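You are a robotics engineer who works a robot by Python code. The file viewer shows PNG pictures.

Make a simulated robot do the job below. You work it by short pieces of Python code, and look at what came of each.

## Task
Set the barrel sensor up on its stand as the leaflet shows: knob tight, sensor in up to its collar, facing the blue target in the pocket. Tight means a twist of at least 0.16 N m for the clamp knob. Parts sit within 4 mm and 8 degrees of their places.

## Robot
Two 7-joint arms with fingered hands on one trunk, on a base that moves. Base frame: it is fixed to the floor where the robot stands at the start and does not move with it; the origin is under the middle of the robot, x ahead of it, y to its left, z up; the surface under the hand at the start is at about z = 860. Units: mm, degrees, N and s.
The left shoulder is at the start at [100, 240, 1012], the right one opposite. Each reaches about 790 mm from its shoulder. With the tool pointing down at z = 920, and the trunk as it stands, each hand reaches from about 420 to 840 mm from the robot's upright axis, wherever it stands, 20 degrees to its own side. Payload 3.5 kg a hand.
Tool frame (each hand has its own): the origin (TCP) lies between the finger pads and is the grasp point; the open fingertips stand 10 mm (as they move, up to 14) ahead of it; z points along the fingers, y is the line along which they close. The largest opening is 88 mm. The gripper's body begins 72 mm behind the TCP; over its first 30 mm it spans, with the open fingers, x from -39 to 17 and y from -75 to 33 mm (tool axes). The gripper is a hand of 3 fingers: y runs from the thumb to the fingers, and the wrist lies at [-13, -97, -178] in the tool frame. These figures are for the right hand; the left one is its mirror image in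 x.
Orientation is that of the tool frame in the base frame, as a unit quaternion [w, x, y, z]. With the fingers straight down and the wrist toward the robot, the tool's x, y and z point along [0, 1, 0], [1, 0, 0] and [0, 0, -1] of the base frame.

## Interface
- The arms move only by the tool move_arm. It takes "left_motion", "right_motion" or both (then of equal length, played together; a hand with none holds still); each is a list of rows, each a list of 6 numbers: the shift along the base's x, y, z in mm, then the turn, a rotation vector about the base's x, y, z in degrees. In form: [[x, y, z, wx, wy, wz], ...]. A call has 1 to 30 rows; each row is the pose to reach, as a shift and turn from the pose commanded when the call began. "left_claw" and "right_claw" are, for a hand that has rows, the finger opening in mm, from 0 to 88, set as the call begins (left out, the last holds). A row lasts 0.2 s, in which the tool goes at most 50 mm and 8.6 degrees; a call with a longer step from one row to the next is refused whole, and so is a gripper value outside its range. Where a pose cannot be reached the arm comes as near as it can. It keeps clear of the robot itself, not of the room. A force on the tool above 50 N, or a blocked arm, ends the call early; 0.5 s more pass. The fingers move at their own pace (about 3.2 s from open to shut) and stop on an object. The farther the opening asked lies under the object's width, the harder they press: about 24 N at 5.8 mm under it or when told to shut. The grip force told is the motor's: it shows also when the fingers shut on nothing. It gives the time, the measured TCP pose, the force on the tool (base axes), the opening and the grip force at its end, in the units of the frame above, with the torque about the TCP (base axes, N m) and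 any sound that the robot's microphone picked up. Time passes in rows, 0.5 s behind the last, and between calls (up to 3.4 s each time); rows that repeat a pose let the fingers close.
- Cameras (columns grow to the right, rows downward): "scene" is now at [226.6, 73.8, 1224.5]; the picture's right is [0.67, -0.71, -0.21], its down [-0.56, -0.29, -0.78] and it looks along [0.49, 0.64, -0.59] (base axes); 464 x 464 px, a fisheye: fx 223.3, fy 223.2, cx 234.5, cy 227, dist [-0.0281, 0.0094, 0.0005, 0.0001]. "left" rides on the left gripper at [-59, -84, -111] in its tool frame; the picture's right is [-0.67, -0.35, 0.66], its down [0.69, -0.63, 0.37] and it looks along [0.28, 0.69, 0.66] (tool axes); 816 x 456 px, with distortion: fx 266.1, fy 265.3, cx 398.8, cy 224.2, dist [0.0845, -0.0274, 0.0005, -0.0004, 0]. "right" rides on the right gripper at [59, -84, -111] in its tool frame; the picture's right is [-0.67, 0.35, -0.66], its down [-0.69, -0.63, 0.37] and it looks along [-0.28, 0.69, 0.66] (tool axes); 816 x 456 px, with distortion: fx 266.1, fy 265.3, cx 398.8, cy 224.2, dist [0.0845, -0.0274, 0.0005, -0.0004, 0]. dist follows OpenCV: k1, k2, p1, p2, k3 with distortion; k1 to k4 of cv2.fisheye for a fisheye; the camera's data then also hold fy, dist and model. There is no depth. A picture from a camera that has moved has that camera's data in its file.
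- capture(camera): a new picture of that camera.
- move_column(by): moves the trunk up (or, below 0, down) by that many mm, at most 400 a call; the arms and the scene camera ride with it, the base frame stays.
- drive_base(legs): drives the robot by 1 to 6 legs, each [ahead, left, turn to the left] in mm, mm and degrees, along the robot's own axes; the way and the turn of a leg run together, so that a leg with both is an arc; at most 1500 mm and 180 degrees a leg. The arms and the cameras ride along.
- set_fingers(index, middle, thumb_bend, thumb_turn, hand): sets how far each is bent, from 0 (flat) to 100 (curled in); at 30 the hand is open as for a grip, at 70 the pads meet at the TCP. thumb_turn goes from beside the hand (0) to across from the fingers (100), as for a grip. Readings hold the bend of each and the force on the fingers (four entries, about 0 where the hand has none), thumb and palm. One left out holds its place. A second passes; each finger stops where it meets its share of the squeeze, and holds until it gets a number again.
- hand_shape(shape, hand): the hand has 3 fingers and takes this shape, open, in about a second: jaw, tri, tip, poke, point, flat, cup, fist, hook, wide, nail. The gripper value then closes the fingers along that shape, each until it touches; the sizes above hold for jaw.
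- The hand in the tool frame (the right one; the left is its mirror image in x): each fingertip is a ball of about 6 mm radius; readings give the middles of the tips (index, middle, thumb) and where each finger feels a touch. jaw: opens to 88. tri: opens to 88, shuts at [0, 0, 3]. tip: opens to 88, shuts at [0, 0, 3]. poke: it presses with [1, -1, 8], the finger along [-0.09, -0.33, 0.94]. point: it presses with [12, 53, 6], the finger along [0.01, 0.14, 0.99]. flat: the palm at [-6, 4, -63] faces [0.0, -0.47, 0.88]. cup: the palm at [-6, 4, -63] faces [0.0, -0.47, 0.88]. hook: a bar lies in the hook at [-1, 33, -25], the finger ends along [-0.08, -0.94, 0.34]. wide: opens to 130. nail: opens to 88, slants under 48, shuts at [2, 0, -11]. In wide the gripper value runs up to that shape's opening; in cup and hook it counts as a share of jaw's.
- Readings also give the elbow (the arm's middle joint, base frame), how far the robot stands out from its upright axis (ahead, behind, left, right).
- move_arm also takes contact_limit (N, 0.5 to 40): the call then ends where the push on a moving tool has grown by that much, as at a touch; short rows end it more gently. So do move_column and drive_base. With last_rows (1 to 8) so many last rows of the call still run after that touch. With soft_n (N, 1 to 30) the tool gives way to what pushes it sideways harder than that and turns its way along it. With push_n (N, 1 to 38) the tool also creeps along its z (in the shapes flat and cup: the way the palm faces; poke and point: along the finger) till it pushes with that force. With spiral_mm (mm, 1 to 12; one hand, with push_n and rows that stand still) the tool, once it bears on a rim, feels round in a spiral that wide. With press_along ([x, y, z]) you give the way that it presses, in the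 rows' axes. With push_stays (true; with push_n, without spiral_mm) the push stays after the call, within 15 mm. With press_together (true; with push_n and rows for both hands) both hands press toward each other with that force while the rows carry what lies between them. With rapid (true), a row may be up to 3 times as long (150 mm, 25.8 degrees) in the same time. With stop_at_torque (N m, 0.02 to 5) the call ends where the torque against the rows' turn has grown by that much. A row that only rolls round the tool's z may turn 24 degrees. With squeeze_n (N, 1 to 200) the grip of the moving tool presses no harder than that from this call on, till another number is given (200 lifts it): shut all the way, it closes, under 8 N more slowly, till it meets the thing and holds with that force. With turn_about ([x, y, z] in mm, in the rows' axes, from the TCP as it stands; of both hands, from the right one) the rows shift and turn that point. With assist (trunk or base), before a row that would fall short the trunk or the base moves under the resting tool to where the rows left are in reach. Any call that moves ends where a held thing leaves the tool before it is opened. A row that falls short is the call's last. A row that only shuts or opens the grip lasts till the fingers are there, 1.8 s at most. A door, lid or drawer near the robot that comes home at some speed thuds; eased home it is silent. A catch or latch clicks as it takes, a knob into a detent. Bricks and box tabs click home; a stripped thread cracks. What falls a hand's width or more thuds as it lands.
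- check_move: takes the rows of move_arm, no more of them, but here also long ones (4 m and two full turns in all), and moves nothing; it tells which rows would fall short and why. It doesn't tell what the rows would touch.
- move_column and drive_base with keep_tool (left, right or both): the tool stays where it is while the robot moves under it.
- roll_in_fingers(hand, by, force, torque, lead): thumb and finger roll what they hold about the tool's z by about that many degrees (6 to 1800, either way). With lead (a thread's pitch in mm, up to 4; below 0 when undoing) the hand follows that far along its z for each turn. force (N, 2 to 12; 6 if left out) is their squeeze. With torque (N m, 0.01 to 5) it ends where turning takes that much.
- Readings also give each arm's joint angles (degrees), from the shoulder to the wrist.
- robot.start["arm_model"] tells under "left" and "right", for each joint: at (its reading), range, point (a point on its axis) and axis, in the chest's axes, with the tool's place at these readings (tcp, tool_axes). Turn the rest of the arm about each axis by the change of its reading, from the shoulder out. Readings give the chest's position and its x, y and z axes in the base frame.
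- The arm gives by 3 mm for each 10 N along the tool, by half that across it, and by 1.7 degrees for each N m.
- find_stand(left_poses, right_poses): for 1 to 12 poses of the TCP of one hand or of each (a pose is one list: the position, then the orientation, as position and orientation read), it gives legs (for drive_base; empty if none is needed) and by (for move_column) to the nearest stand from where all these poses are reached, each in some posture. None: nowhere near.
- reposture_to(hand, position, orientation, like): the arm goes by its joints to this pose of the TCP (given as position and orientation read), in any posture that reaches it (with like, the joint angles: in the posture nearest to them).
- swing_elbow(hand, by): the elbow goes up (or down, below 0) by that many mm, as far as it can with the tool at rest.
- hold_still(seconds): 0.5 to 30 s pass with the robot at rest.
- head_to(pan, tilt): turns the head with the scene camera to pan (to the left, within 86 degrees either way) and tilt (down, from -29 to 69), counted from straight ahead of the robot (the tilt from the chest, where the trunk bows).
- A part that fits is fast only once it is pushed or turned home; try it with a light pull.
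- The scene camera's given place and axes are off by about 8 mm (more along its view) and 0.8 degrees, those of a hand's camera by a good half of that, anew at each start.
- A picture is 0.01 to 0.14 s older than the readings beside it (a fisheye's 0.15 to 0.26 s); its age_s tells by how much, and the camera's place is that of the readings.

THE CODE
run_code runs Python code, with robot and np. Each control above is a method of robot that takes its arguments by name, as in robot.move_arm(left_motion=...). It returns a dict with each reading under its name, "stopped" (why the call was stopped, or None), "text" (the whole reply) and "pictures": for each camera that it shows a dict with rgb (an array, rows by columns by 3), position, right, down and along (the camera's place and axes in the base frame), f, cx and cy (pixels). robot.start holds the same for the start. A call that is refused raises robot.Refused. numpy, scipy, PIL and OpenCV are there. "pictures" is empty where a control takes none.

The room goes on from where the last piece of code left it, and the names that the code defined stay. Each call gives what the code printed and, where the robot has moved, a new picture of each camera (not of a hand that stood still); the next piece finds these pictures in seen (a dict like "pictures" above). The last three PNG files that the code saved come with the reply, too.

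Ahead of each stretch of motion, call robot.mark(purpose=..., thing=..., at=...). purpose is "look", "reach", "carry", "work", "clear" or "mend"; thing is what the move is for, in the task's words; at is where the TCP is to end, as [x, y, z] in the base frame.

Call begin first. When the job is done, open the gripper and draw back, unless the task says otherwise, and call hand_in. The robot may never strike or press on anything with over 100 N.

Request:
begin()

```text
The code runs in /workdir/runs/start0.
t: 0.0
left_position: [399.9, 423.7, 1128.2]
left_orientation: [0.0, 0.707, 0.707, -0.001]
left_force: [0.4, 0.3, -0.6]
left_torque: [0.0, 0.02, -0.02]
left_opening: 87.7
left_grip_force: 0.1
left_shape: jaw
left_bend: [30.0, 30.0, 30.0, 97.0]
left_finger forces: [0.1, 0.1, 0.0, 0.0, 0.0, 0.0]
left_fingertips: [[-4.6, 49.2, 2.8], [9.1, 50.1, 3.1], [-0.4, -50.4, 0.6]]
left_joint angles: [-0.1, 101.7, 71.6, 103.9, 148.2, -130.9, 73.3]
left_elbow: [135.9, 531.5, 1095.3]
right_position: [427.8, 51.0, 1189.6]
right_orientation: [-0.001, 0.707, 0.707, 0.0]
right_force: [0.9, 0.2, -0.2]
right_torque: [0.03, -0.01, -0.02]
right_opening: 87.6
right_grip_force: 0.1
right_shape: jaw
right_bend: [30.0, 30.0, 30.0, 97.0]
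right_finger forces: [0.0, 0.0, 0.0, 0.1, 0.0, 0.0]
right_fingertips: [[5.3, 48.6, 2.0], [-8.5, 50.4, 2.6], [-0.3, -49.6, 1.0]]
right_joint angles: [163.6, 41.2, -85.7, 86.6, -107.7, 114.1, -138.0]
right_elbow: [280.3, -239.4, 1299.3]
trunk travel left (down, up): [-112.0, 343.0]
robot x, y, heading: [-4.7, -1.3, -0.1]
stands out: [491.0, 240.0, 596.0, 300.0]
chest position: [64.8, 1.7, 1022.8]
chest axes: [[0.9519, -0.0005, -0.3063], [0.0, 1.0, -0.0017], [0.3063, 0.0017, 0.9519]]
head pan, tilt: [44.8, 24.5]
at 0 s; pictures: scene, right, left
```

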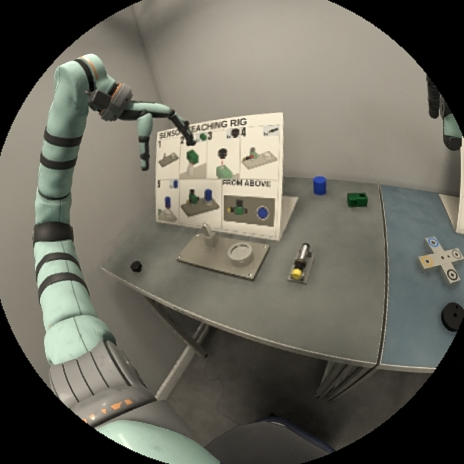

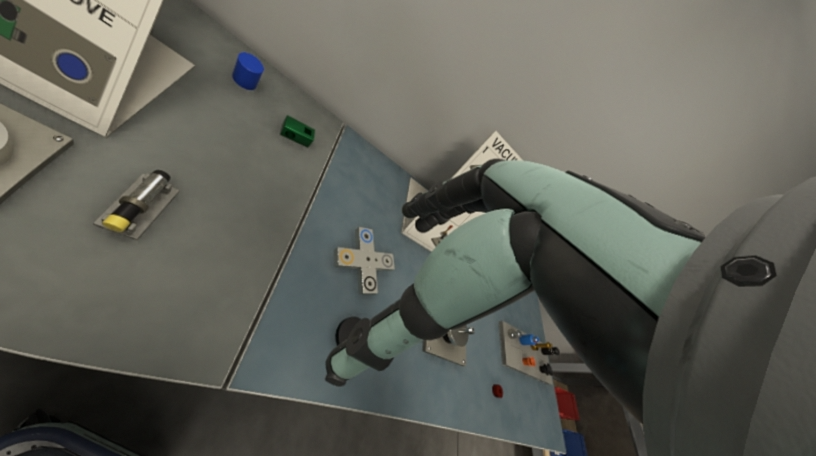

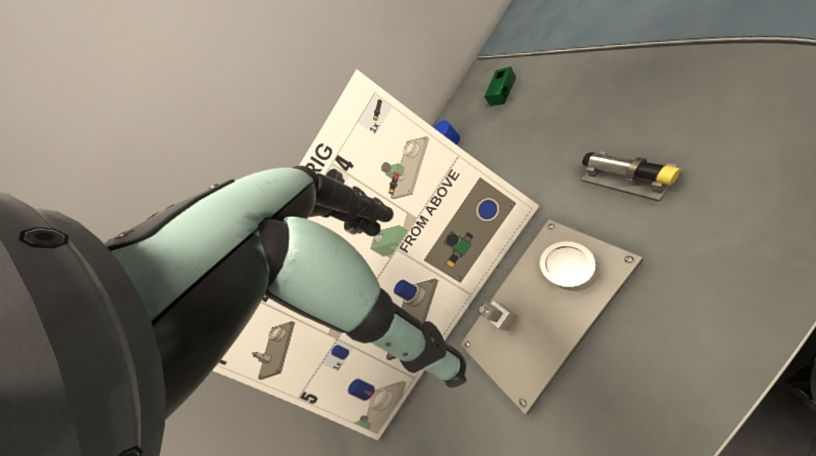

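```python
import cv2, numpy as np
from PIL import Image
print(robot.start.keys())
P=robot.start['pictures']
for k,v in P.items():
    print(k,{a:(b if a!='rgb' else b.shape) for a,b in v.items()})
def crop(p,x0,y0,x1,y1,s,name,rot=0):
    im=p['rgb'][y0:y1,x0:x1]
    im=cv2.resize(im,None,fx=s,fy=s,interpolation=cv2.INTER_CUBIC)
    I=Image.fromarray(im)
    if rot: I=I.rotate(rot,expand=True,resample=Image.BICUBIC)
    I.save(name)
crop(P['scene'],140,100,310,250,7,'a.png')
crop(P['left'],200,50,560,450,3,'b.png',rot=-55)
crop(P['scene'],90,160,400,380,4,'c.png')
print(robot.start['arm_model'])
```

```text
dict_keys(['stopped', 'text', 't', 'left_position', 'left_orientation', 'left_force', 'left_torque', 'left_opening', 'left_grip_force', 'left_shape', 'left_bend', 'left_finger forces', 'left_fingertips', 'left_joint angles', 'left_elbow', 'right_position', 'right_orientation', 'right_force', 'right_torque', 'right_opening', 'right_grip_force', 'right_shape', 'right_bend', 'right_finger forces', 'right_fingertips', 'right_joint angles', 'right_elbow', 'trunk travel left (down, up)', 'robot x, y, heading', 'stands out', 'chest position', 'chest axes', 'head pan, tilt', 'pictures', 'arm_model'])
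scene {'position': array([ 226.6,   73.8, 1224.5]), 'right': array([ 0.6709, -0.7098, -0.2146]), 'down': array([-0.559 , -0.2939, -0.7753]), 'along': array([ 0.4872,  0.6401, -0.594 ]), 'f': 223.3, 'cx': 234.5, 'cy': 227.0, 'fy': 223.2, 'dist': array([-0.0281,  0.0094,  0.0005,  0.0001]), 'model': 'fisheye', 'age_s': 0.222, 'rgb': (464, 464, 3)}
right {'position': array([ 343.7,  108.8, 1298.9]), 'right': array([ 0.3516, -0.6684,  0.6555]), 'down': array([-0.6294, -0.6871, -0.3631]), 'along': array([ 0.693 , -0.2849, -0.6622]), 'f': 266.1, 'cx': 398.8, 'cy': 224.2, 'fy': 265.3, 'dist': array([ 0.0845, -0.0274,  0.0005, -0.0004,  0.    ]), 'model': 'radial', 'age_s': 0.14, 'rgb': (456, 816, 3)}
left {'position': array([ 314.9,  364.3, 1239.9]), 'right': array([-0.3488, -0.6697, -0.6555]), 'down': array([-0.6288,  0.6859, -0.3662]), 'along': array([ 0.695 ,  0.2844, -0.6604]), 'f': 266.1, 'cx': 398.8, 'cy': 224.2, 'fy': 265.3, 'dist': array([ 0.0845, -0.0274,  0.0005, -0.0004,  0.    ]), 'model': 'radial', 'age_s': 0.138, 'rgb': (456, 816, 3)}
{'left': {'at': [-0.06, 101.75, 71.62, 103.92, 148.24, -130.86, 73.31], 'range': [[-66.0, 170.0], [-23.0, 147.0], [-147.0, 147.0], [2.0, 144.0], [-164.0, 164.0], [-164.0, 164.0], [-172.0, 172.0]], 'point': [[36.3, 171.2, 0.7], [36.2, 238.6, 0.8], [36.1, 327.1, 19.4], [44.9, 527.7, 89.5], [74.9, 515.0, 179.7], [134.0, 432.6, 345.5], [179.1, 432.7, 313.9]], 'axis': [[0.0015, -0.9548, -0.2971], [1.0, 0.0008, 0.0023], [0.0013, -0.9787, -0.2052], [0.9496, 0.0655, -0.3064], [-0.3044, 0.4242, -0.8529], [-0.8852, -0.2477, -0.3937], [-0.8194, -0.0021, 0.5733]], 'slides': [False, False, False, False, False, False, False], 'tcp': [281.2, 420.4, 206.3], 'tool_axes': [[-0.0004, 1.0, 0.0032], [0.9509, -0.0007, 0.3094], [0.3094, 0.0032, -0.9509]]},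 'right': {'at': [163.62, 41.24, -85.66, 86.62, -107.72, 114.08, -138.01], 'range': [[-66.0, 170.0], [-23.0, 147.0], [-147.0, 147.0], [2.0, 144.0], [-164.0, 164.0], [-164.0, 164.0], [-172.0, 172.0]], 'point': [[36.5, -174.8, 0.1], [42.0, -230.7, 37.3], [65.0, -242.6, 123.9], [119.8, -241.8, 329.5], [132.2, -157.4, 373.5], [143.1, 33.4, 408.8], [188.1, 33.6, 377.2]], 'axis': [[-0.0005, -0.9558, 0.2939], [0.9603, -0.0824, -0.2664], [0.2545, -0.1318, 0.9581], [-0.9662, 0.0074, 0.2576], [0.056, 0.9818, 0.1817], [0.0752, 0.6458, -0.7598], [0.8182, 0.0029, -0.5749]], 'slides': [False, False, False, False, False, False, False], 'tcp': [289.9, 46.7, 269.4], 'tool_axes': [[-0.0016, 1.0, 0.0028], [0.9516, 0.0007, 0.3075], [0.3075, 0.0031, -0.9516]]}}
at 0 s; pictures: a.png, b.png, c.png
```

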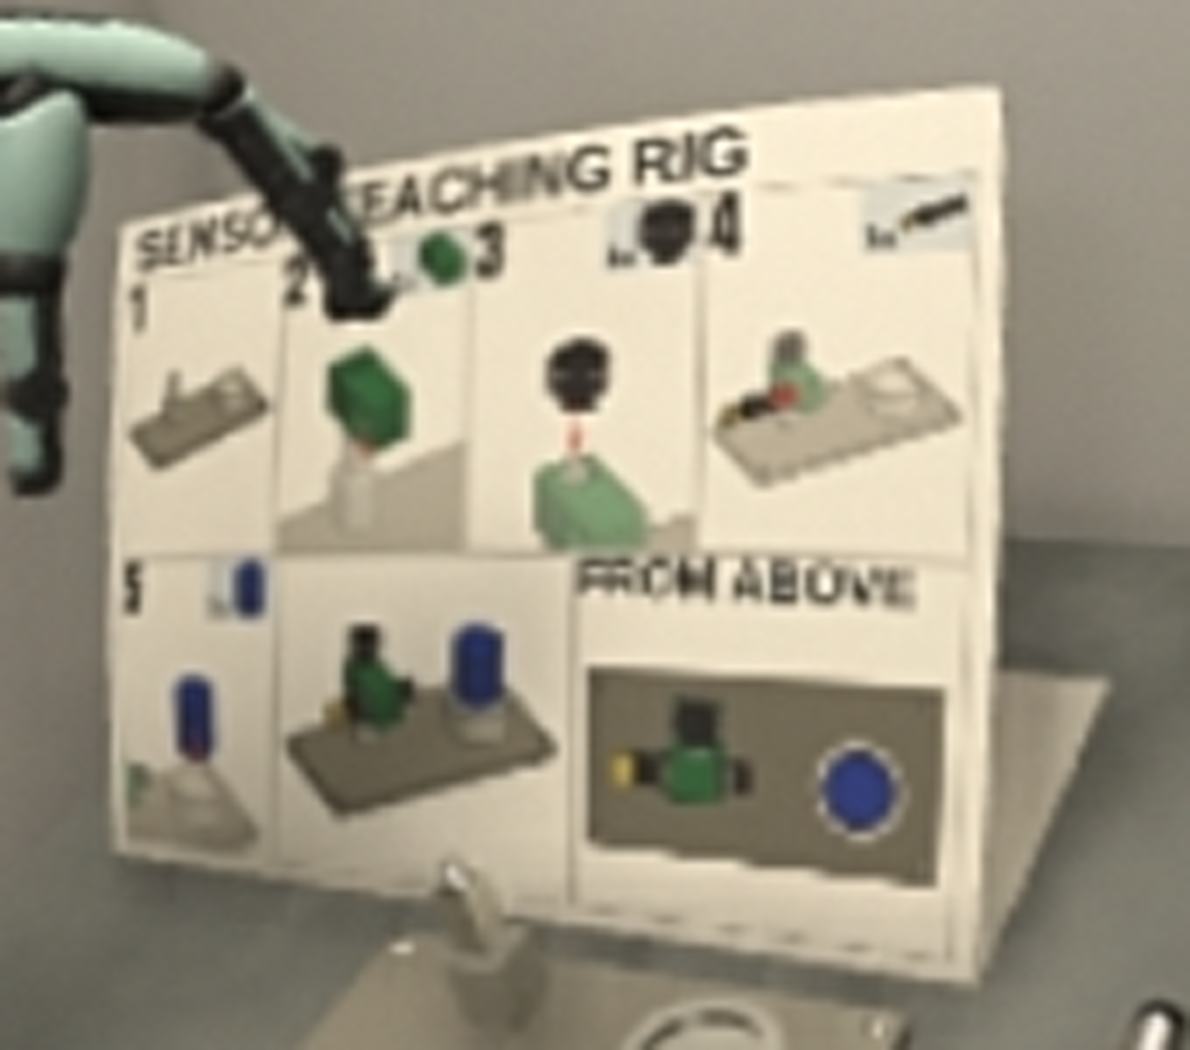

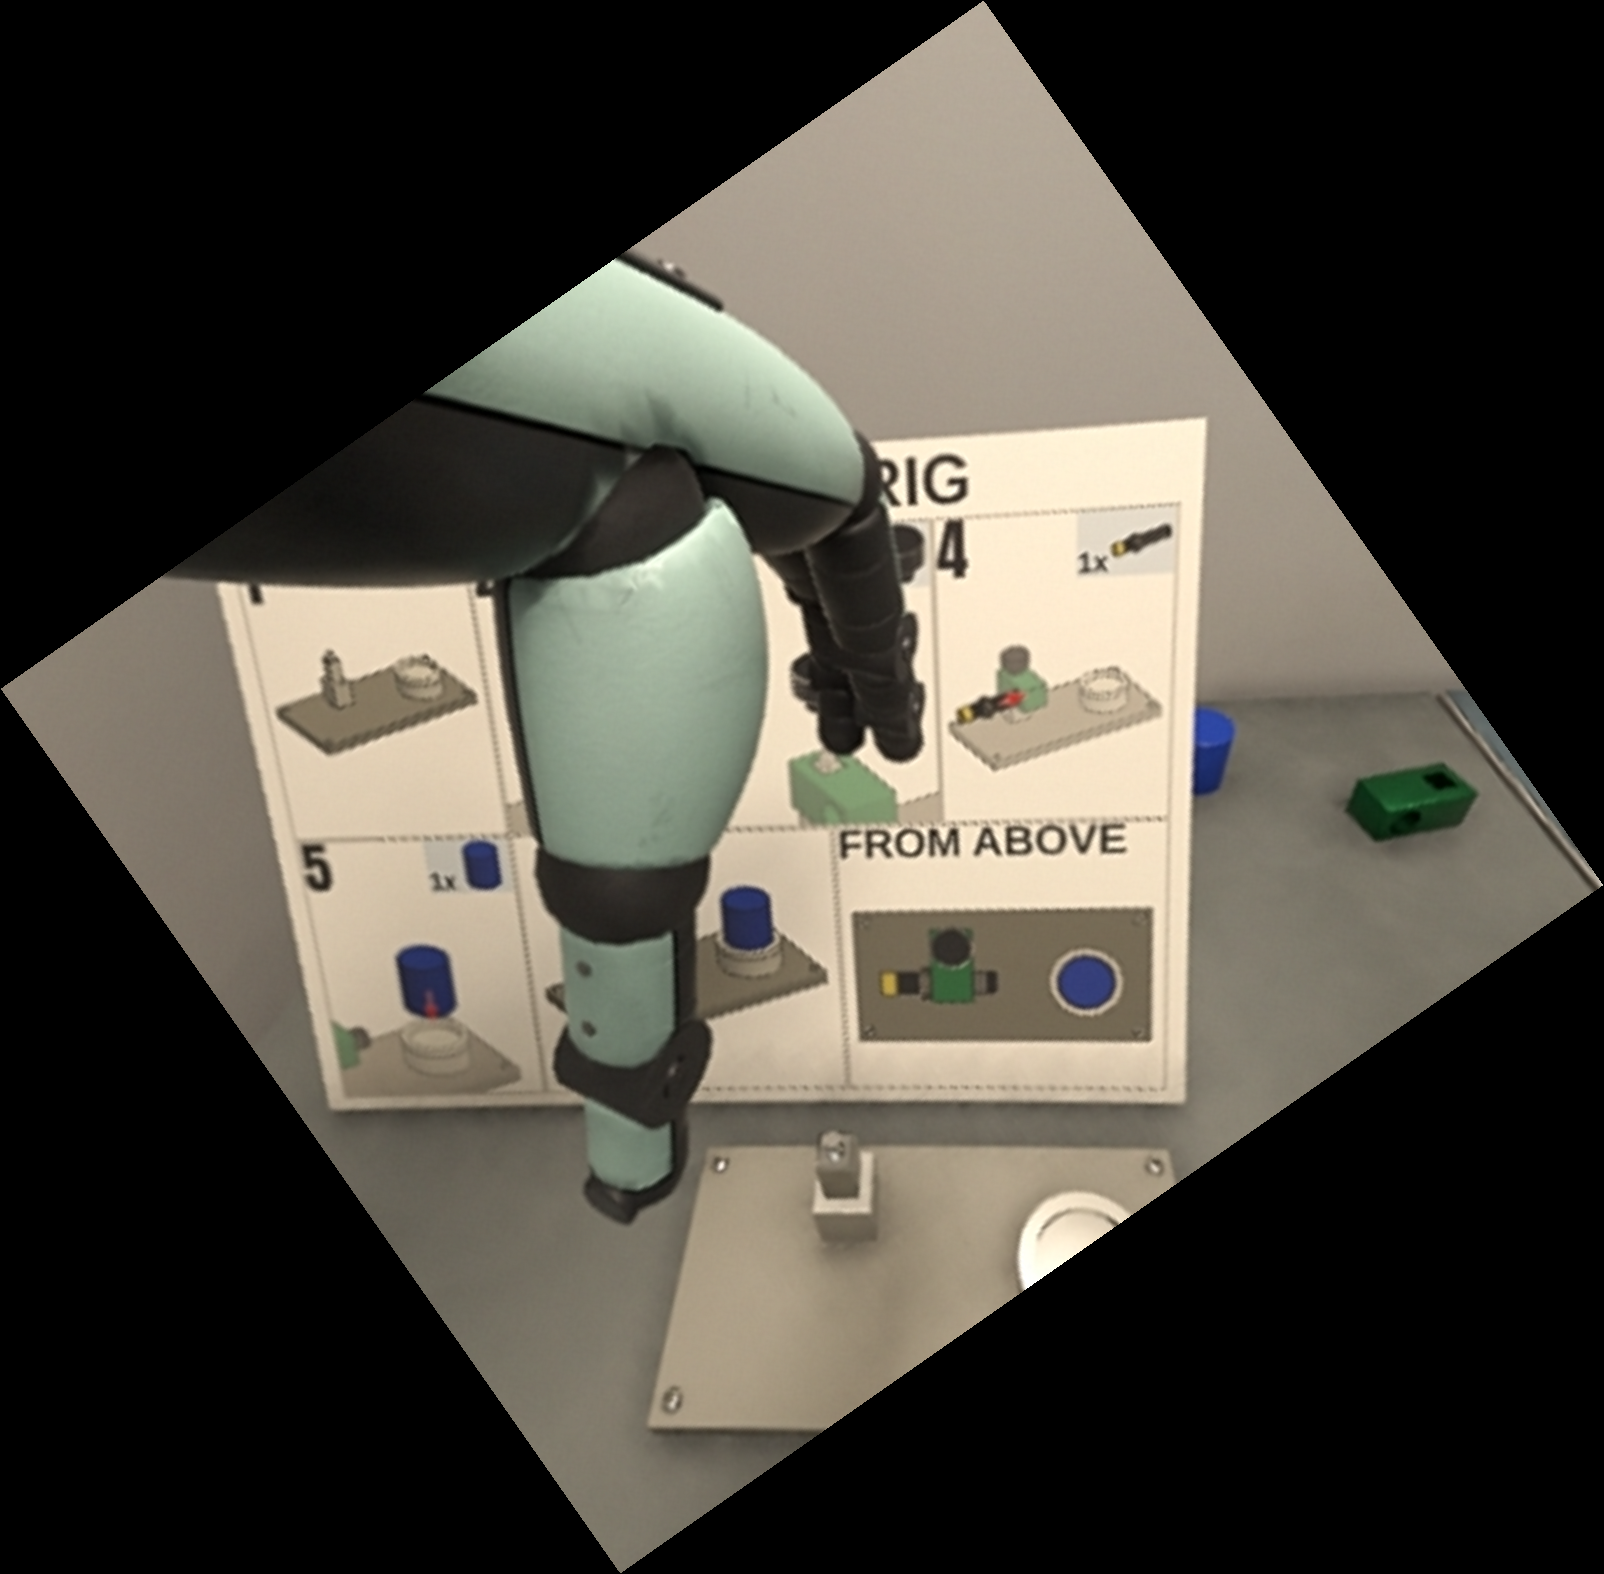

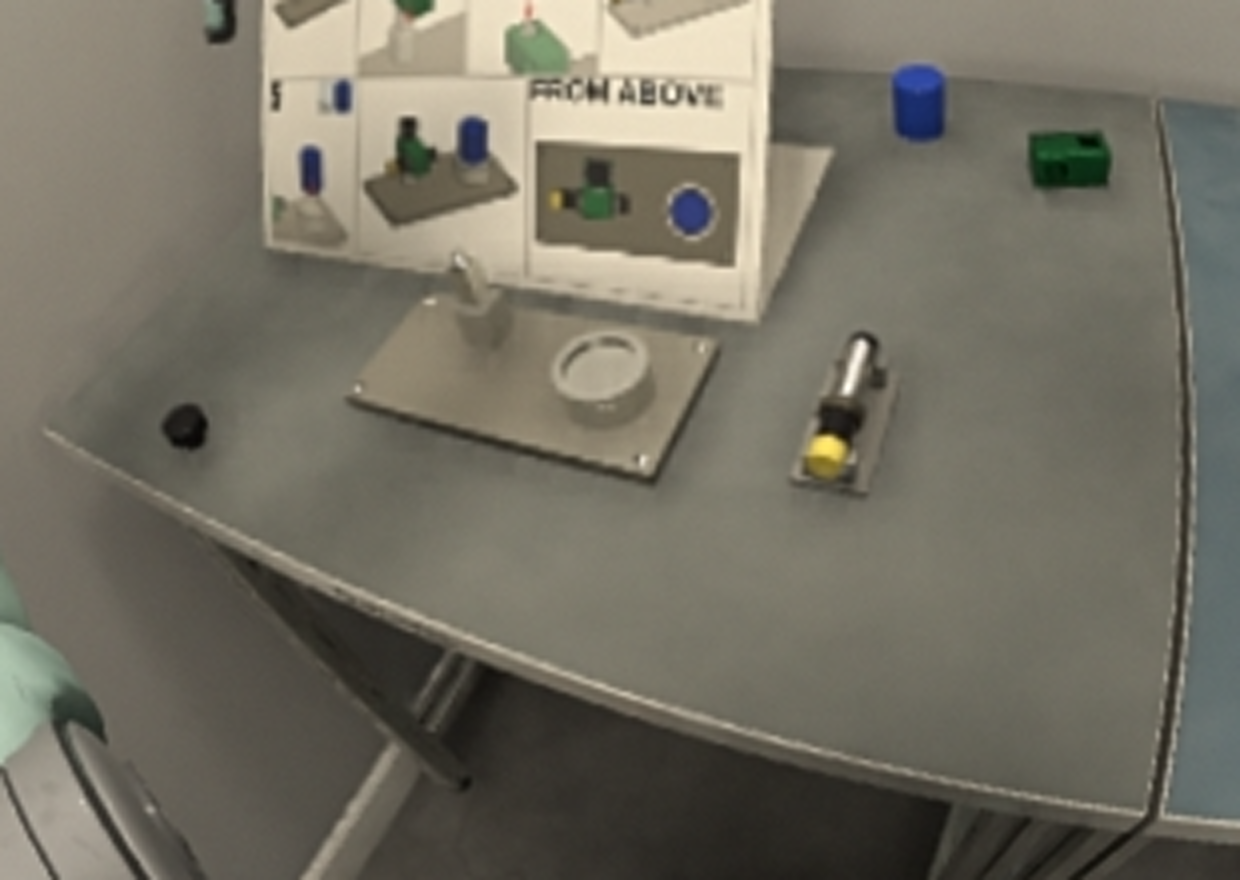

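```python
from scipy.spatial.transform import Rotation as Rot
from scipy.optimize import least_squares
np.set_printoptions(precision=2,suppress=True)
def K(p): return np.array([[p['f'],0,p['cx']],[0,p.get('fy',p['f']),p['cy']],[0,0,1.]])
def RC(p): return np.array([p['right'],p['down'],p['along']])
def proj(p,X):
    X=np.asarray(X,float); sh=X.shape[:-1]
    c=(X.reshape(-1,3)-p['position'])@RC(p).T
    d=p['dist']
    if p.get('model')=='fisheye':
        r=np.hypot(c[:,0],c[:,1])+1e-9; th=np.arctan2(r,c[:,2])
        td=th*(1+d[0]*th**2+d[1]*th**4+d[2]*th**6+d[3]*th**8)
        x=c[:,0]/r*td; y=c[:,1]/r*td
    else:
        z=np.maximum(c[:,2],1e-3)
        a=c[:,0]/z;b=c[:,1]/z;r2=a*a+b*b
        r2c=np.minimum(r2,3.6)
        k=1+d[0]*r2c+d[1]*r2c**2+d[4]*r2c**3
        x=a*k+2*d[2]*a*b+d[3]*(r2+2*a*a); y=b*k+d[2]*(r2+2*b*b)+2*d[3]*a*b
    return np.stack([p['f']*x+p['cx'],p['fy']*y+p['cy']],-1).reshape(sh+(2,))
def ray(p,uv):
    uv=np.array(uv,float).reshape(1,1,2)
    if p.get('model')=='fisheye':
        n=cv2.fisheye.undistortPoints(uv,K(p),np.array(p['dist']))[0,0]
    else:
        n=cv2.undistortPointsIter(uv,K(p),np.array(p['dist']),None,None,(3,100,1e-8))[0,0]
    v=RC(p).T@np.array([n[0],n[1],1]); return v/np.linalg.norm(v)
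def onz(p,uv,z):
    r=ray(p,uv); return p['position']+r*(z-p['position'][2])/r[2]
def tri(obs):
    A=np.zeros((3,3));b=np.zeros(3)
    for p,uv in obs:
        r=ray(p,uv);M=np.eye(3)-np.outer(r,r);A+=M;b+=M@p['position']
    X=np.linalg.solve(A,b)
    return X,[np.round(proj(p,X)-np.array(uv),1) for p,uv in obs]
def cap(cam,n=6):
    ps=[]
    for i in range(n):
        r=robot.capture(camera=cam); ps.append(r['pictures'][cam])
    p=dict(ps[-1]); p['rgb']=np.mean([q['rgb'].astype(float) for q in ps],0).round().astype(np.uint8)
    return p
def zoom(p,cx,cy,hw,hh=None,s=None,name='a.png',pts=None,gamma=1,lines=None,save=True,step=10):
    hh=hh or hw; s=s or max(1,int(1000/(2*max(hw,hh))))
    x0=int(cx-hw);y0=int(cy-hh)
    M=np.array([[s,0,-(x0-0.5)*s-0.5],[0,s,-(y0-0.5)*s-0.5]])
    src=(255*(p['rgb']/255.)**gamma).astype(np.uint8)
    im=cv2.warpAffine(src,M,(int(2*hw*s),int(2*hh*s)),flags=cv2.INTER_CUBIC)
    f=lambda u,v:(int(round(M[0,0]*u+M[0,2])),int(round(M[1,1]*v+M[1,2])))
    for u in range((x0//step+1)*step,int(x0+2*hw),step):
        a=f(u,y0)[0]; cv2.line(im,(a,0),(a,10),(255,255,0),1); cv2.putText(im,str(u),(a-14,24),0,0.42,(255,255,0),1)
    for v in range((y0//step+1)*step,int(y0+2*hh),step):
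        a=f(x0,v)[1]; cv2.line(im,(0,a),(10,a),(255,255,0),1); cv2.putText(im,str(v),(12,a+4),0,0.42,(255,255,0),1)
    if pts is not None:
        for X in pts:
            u,v=proj(p,X); cv2.drawMarker(im,f(u,v),(255,0,0),0,9,1)
    if lines is not None:
        for L in lines:
            uv=proj(p,np.array(L)); q=np.array([f(*a) for a in uv],np.int32); cv2.polylines(im,[q],False,(255,40,40),1,cv2.LINE_AA)
    if save: Image.fromarray(im).save(name)
    return im
def ortho(p,x0,x1,y0,y1,z,s,name,grid=50,gamma=1):
    xs=np.arange(x1,x0,-1/s); ys=np.arange(y1,y0,-1/s)
    X,Y=np.meshgrid(xs,ys,indexing='ij')
    uv=proj(p,np.stack([X,Y,np.full_like(X,z)],-1)).astype(np.float32)
    src=(255*(p['rgb']/255.)**gamma).astype(np.uint8)
    im=cv2.remap(src,uv[...,0],uv[...,1],cv2.INTER_CUBIC)
    for x in range(int(np.ceil(x0/grid)*grid),int(x1),grid):
        for y in range(int(np.ceil(y0/grid)*grid),int(y1),grid):
            cv2.drawMarker(im,(int((y1-y)*s),int((x1-x)*s)),(255,255,0),0,5,1)
        cv2.putText(im,str(x),(0,int((x1-x)*s)),0,0.45,(255,0,0),1)
    for y in range(int(np.ceil(y0/grid)*grid),int(y1),grid):
        cv2.putText(im,str(y),(int((y1-y)*s)-12,12),0,0.45,(255,0,0),1)
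    if name: Image.fromarray(im).save(name)
    return im
S0=cap('scene');L0=cap('left');R0=cap('right')
ortho(S0,200,950,0,850,860,1.3,'a.png')
ortho(L0,200,950,0,850,860,1.3,'b.png')
ortho(R0,200,950,0,850,860,1.3,'c.png')
```

```text
at 0 s; pictures: a.png, b.png, c.png
```

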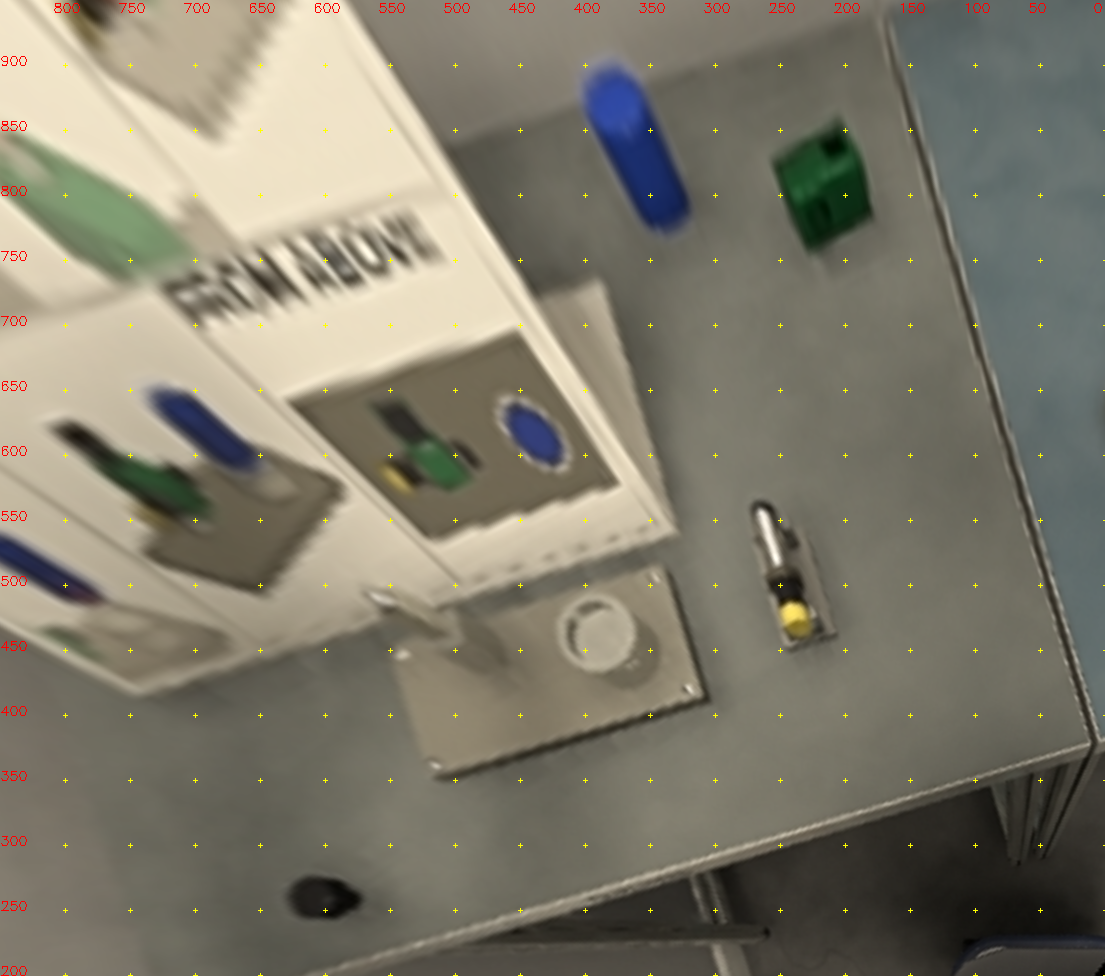

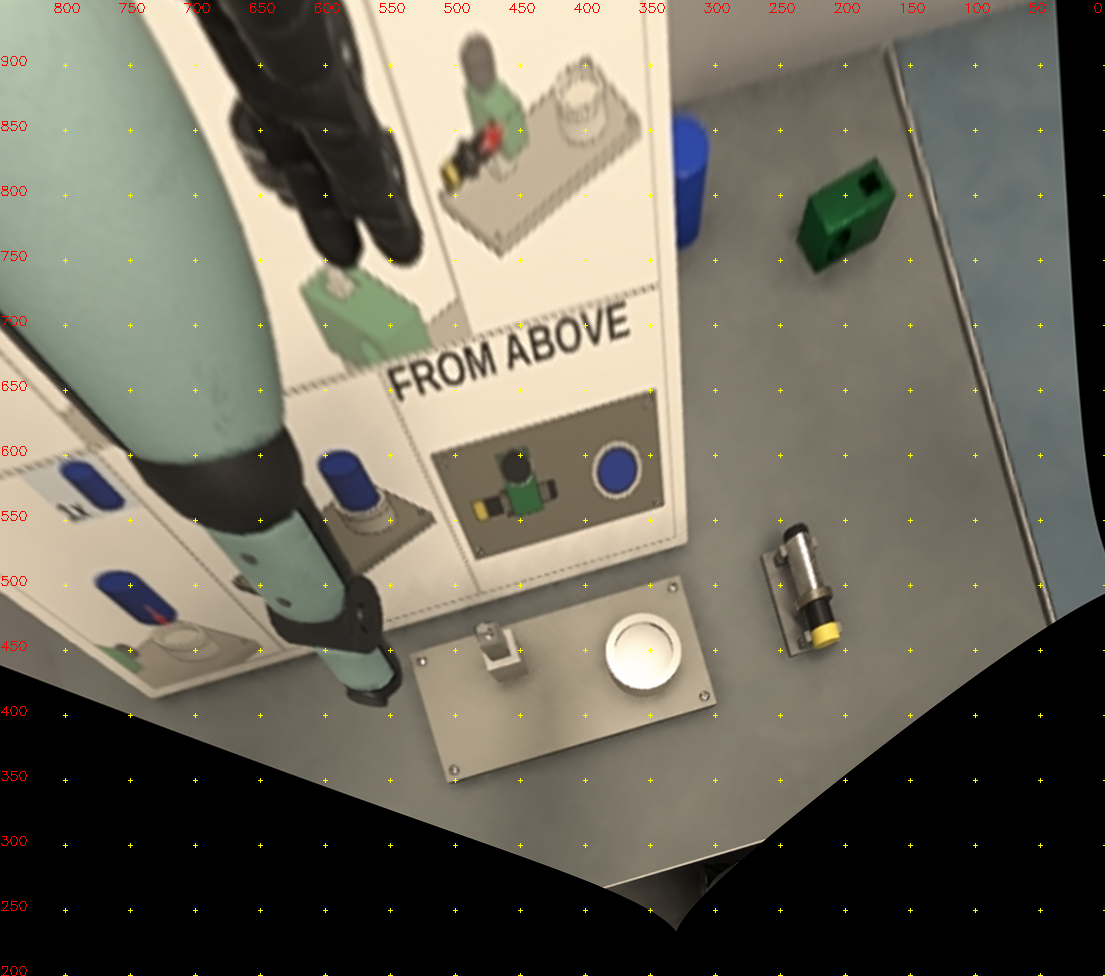

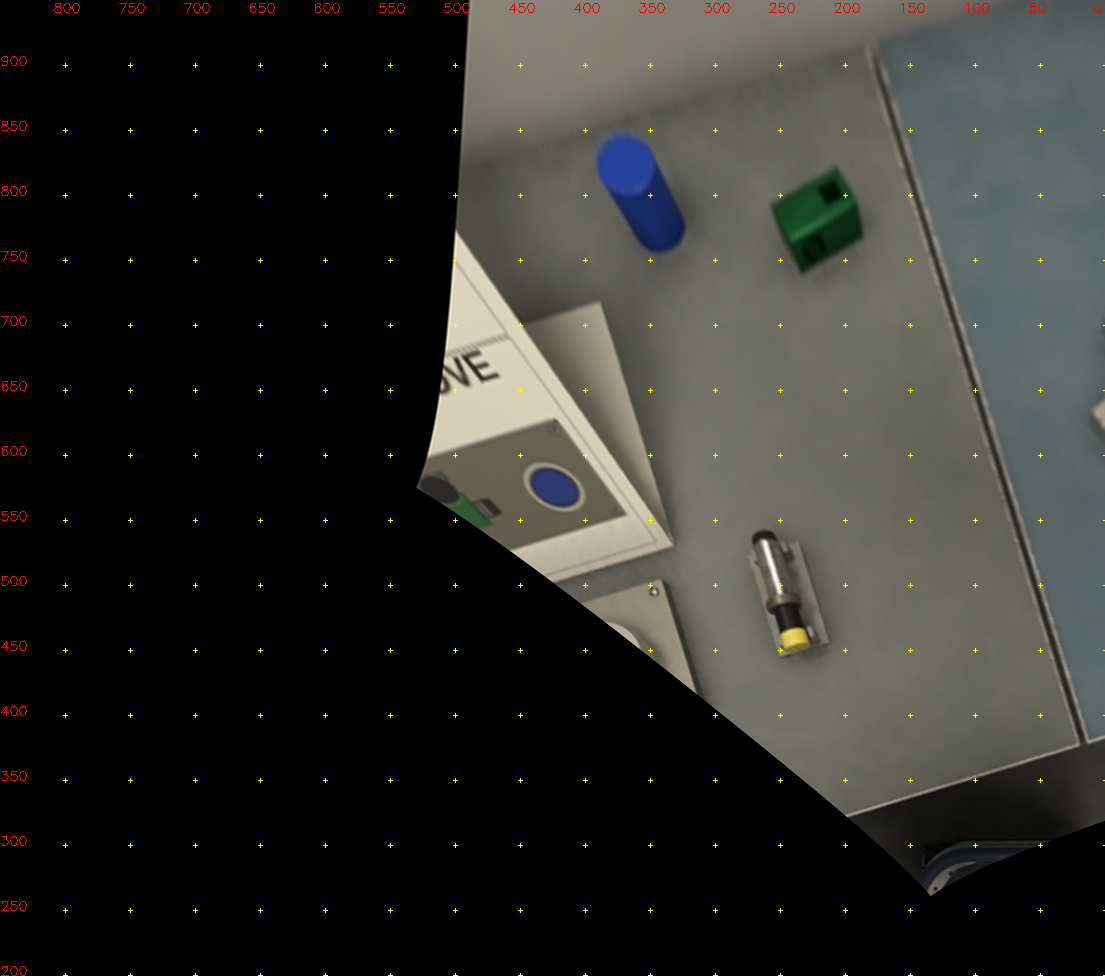

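```python
def mont(ims,name,cols=2):
    h=max(i.shape[0] for i in ims);w=max(i.shape[1] for i in ims)
    rows=(len(ims)+cols-1)//cols
    M=np.zeros((rows*h,cols*w,3),np.uint8)
    for k,i in enumerate(ims): M[(k//cols)*h:(k//cols)*h+i.shape[0],(k%cols)*w:(k%cols)*w+i.shape[1]]=i
    Image.fromarray(M).save(name)
mont([zoom(L0,496,316,28,s=12,save=False),zoom(S0,210,234,28,s=12,save=False),zoom(L0,500,86,28,s=12,save=False,gamma=.6),zoom(R0,297,131,28,s=12,save=False,gamma=.6)],'a.png')
mont([zoom(L0,632,174,56,s=6,save=False,gamma=.7),zoom(R0,136,203,56,s=6,save=False,gamma=.7),zoom(S0,136,266,16,s=21,save=False,gamma=.5),zoom(R0,248,70,28,s=12,save=False,gamma=.6)],'b.png')
zoom(L0,553,316,105,s=6,name='c.png')
```

```text
at 0 s; pictures: a.png, b.png, c.png
```

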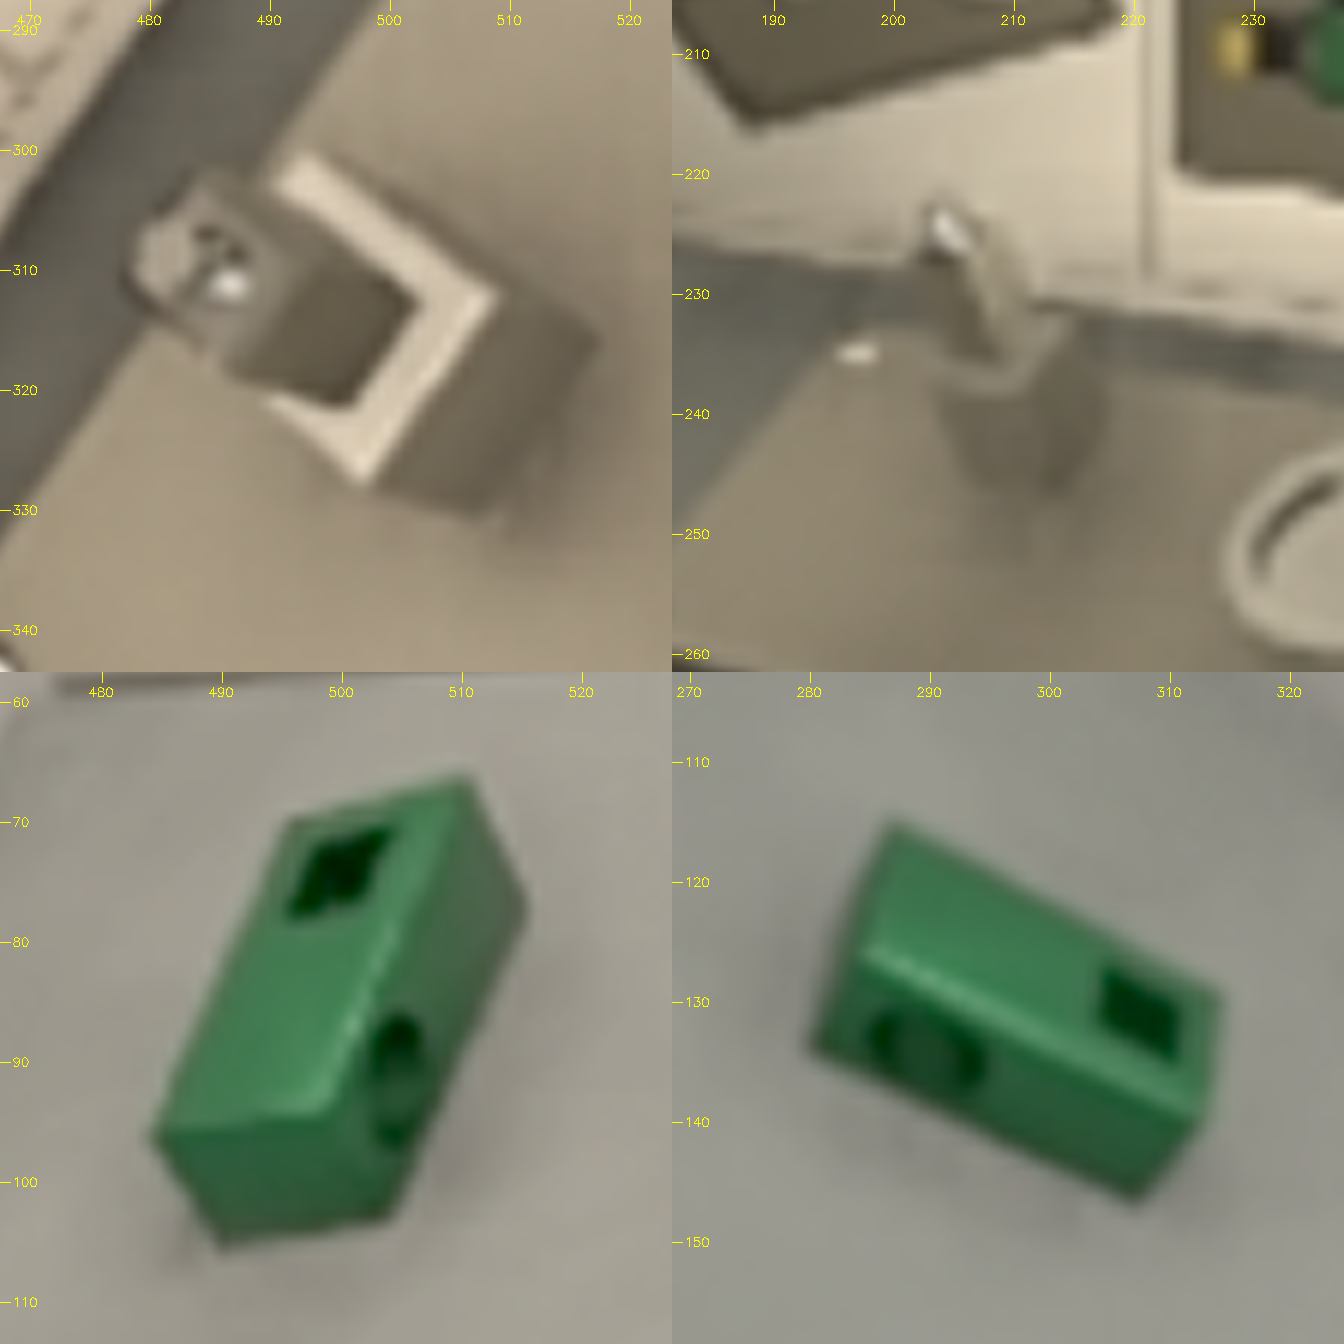

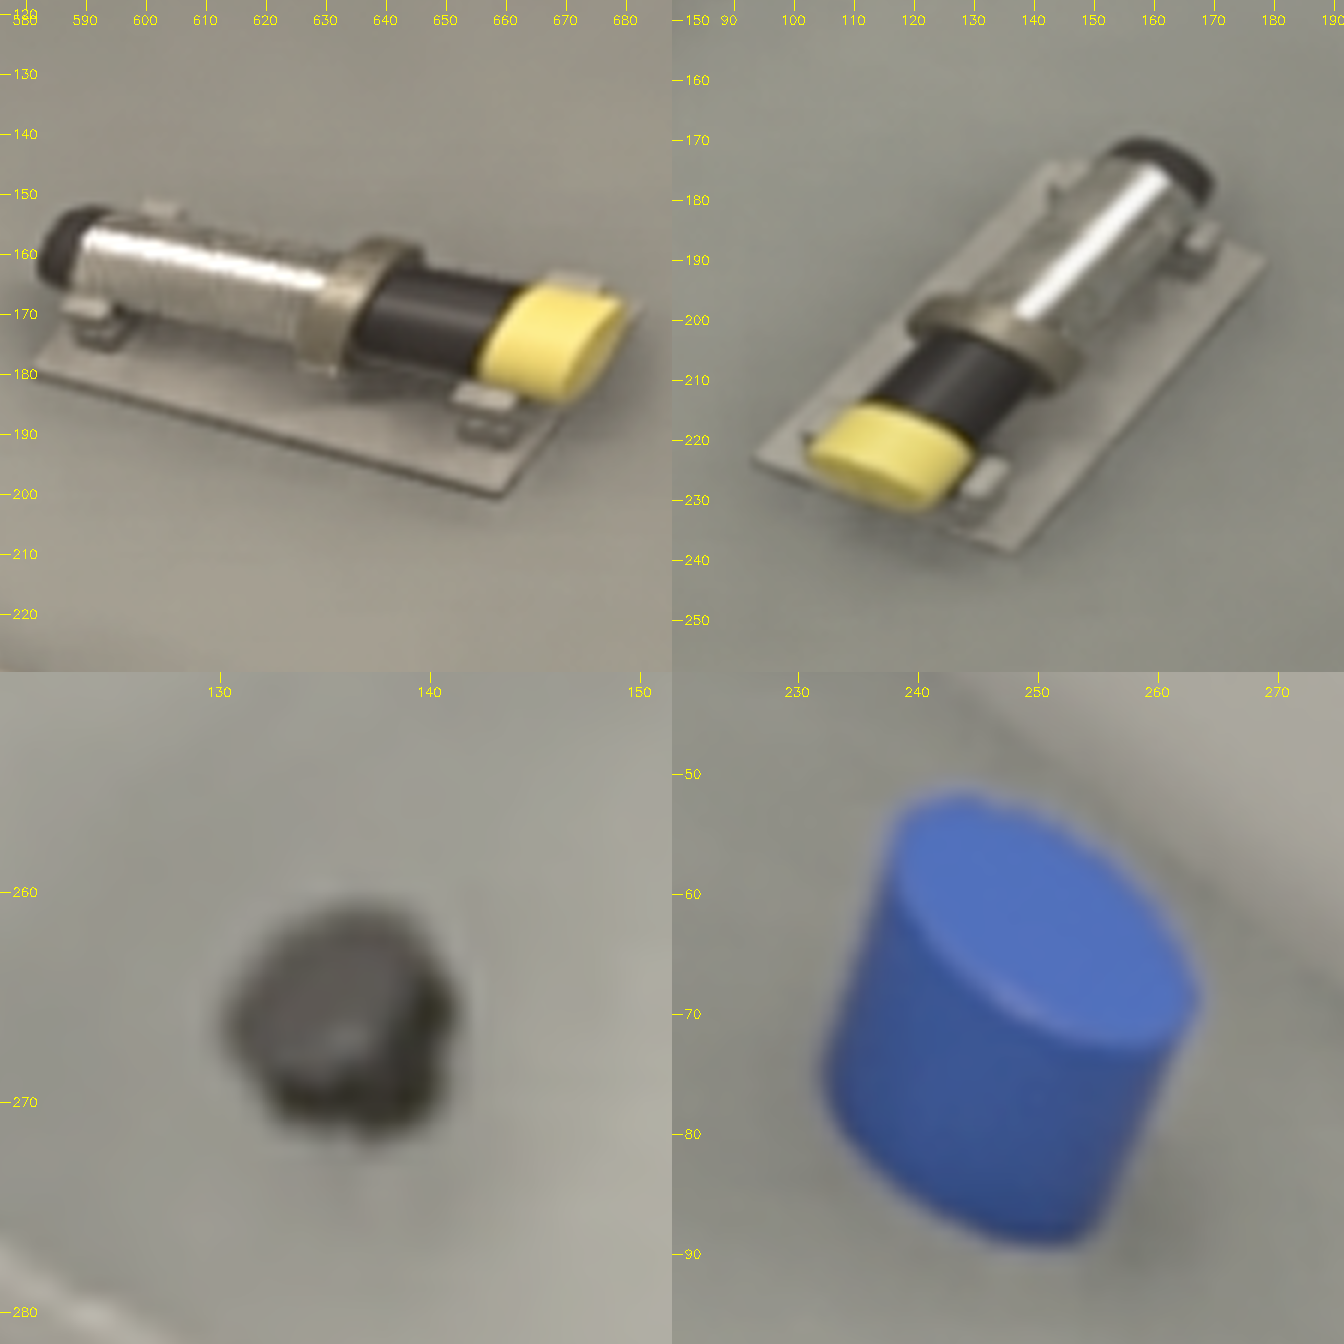

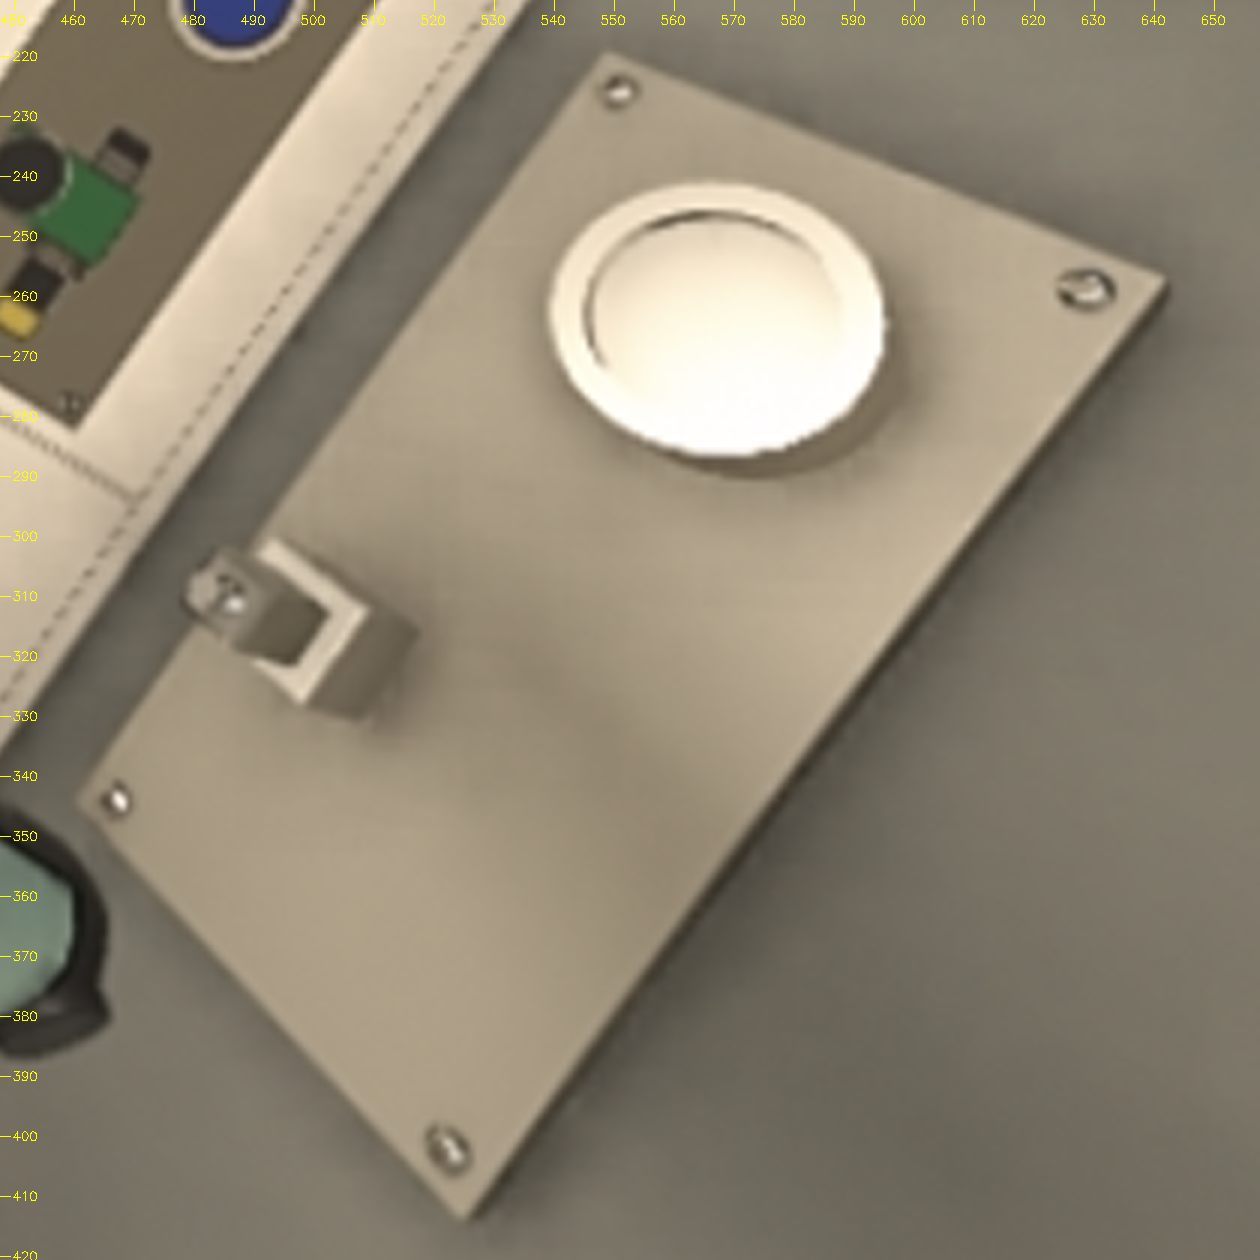

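```python
F={
'g_tfl':[(L0,(484,96)),(R0,(286.7,114.5))],
'g_tnl':[(L0,(498.5,94)),(R0,(283.5,125.5))],
'g_tnr':[(L0,(510.5,66)),(R0,(313,140))],
'g_tfr':[(L0,(495.5,69.8)),(R0,(314.7,129.3))],
'g_bnl':[(L0,(504,103)),(R0,(279.7,133.8))],
'g_bnr':[(L0,(515.5,77.5)),(R0,(307.3,147))],
'g_hole':[(L0,(500,74.2)),(R0,(307.5,131))],
'g_bore':[(L0,(504.5,91.7)),(R0,(290,134.3))],
'cr_nl':[(L0,(659,200)),(R0,(93,222.5))],
'cr_fl':[(L0,(581,179.5)),(R0,(142.5,173.5))],
'cr_nr':[(L0,(683,168)),(R0,(136.7,238.5))],
'leaf_br':[(L0,(539,206)),(R0,(105.5,135))],
'screw_fr':[(L0,(550.7,226)),(R0,(58,138.5))],
}
for k,v in F.items(): print(k,*tri(v))
mont([zoom(S0,225,255,56,s=6,save=False),zoom(S0,220,175,75,s=4.48,save=False),zoom(R0,70,140,42,s=8,save=False),zoom(S0,300,263,28,s=12,save=False)],'a.png')
mont([zoom(L0,357,72,14,s=12,save=False),zoom(L0,538,206,14,s=12,save=False),zoom(L0,378,438,14,s=12,save=False),zoom(S0,358,200,14,s=12,save=False,gamma=.6)],'b.png')
```

```text
g_tfl [746.95 242.96 902.63] [array([-0.7, -0.4]), array([-0.4,  0.6])]
g_tnl [721.56 229.89 902.28] [array([-0.7, -0.4]), array([-0.4,  0.6])]
g_tnr [750.38 182.88 901.53] [array([-0.7, -0.4]), array([-0.4,  0.6])]
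g_tfr [774.96 196.72 901.75] [array([-0.7, -0.4]), array([-0.4,  0.6])]
g_bnl [723.99 228.82 876.65] [array([-0.7, -0.4]), array([-0.4,  0.6])]
g_bnr [751.66 183.43 874.83] [array([-0.8, -0.4]), array([-0.4,  0.7])]
g_hole [755.68 201.   902.55] [array([-0.8, -0.4]), array([-0.4,  0.7])]
g_bore [732.26 216.4  886.75] [array([-0.6, -0.3]), array([-0.3,  0.5])]
cr_nl [441.69 246.35 872.91] [array([-0.8, -0.3]), array([-0.6,  0.5])]
cr_fl [515.37 268.54 874.9 ] [array([-0.6, -0.3]), array([-0.4,  0.4])]
cr_nr [452.75 208.96 873.62] [array([-0.4, -0.2]), array([-0.3,  0.2])]
leaf_br [524.43 324.24 875.87] [array([-0.8, -0.5]), array([-0.8,  0.7])]
screw_fr [487.38 334.8  882.39] [array([-0., -0.]), array([-0., -0.])]
at 0 s; pictures: a.png, b.png
```

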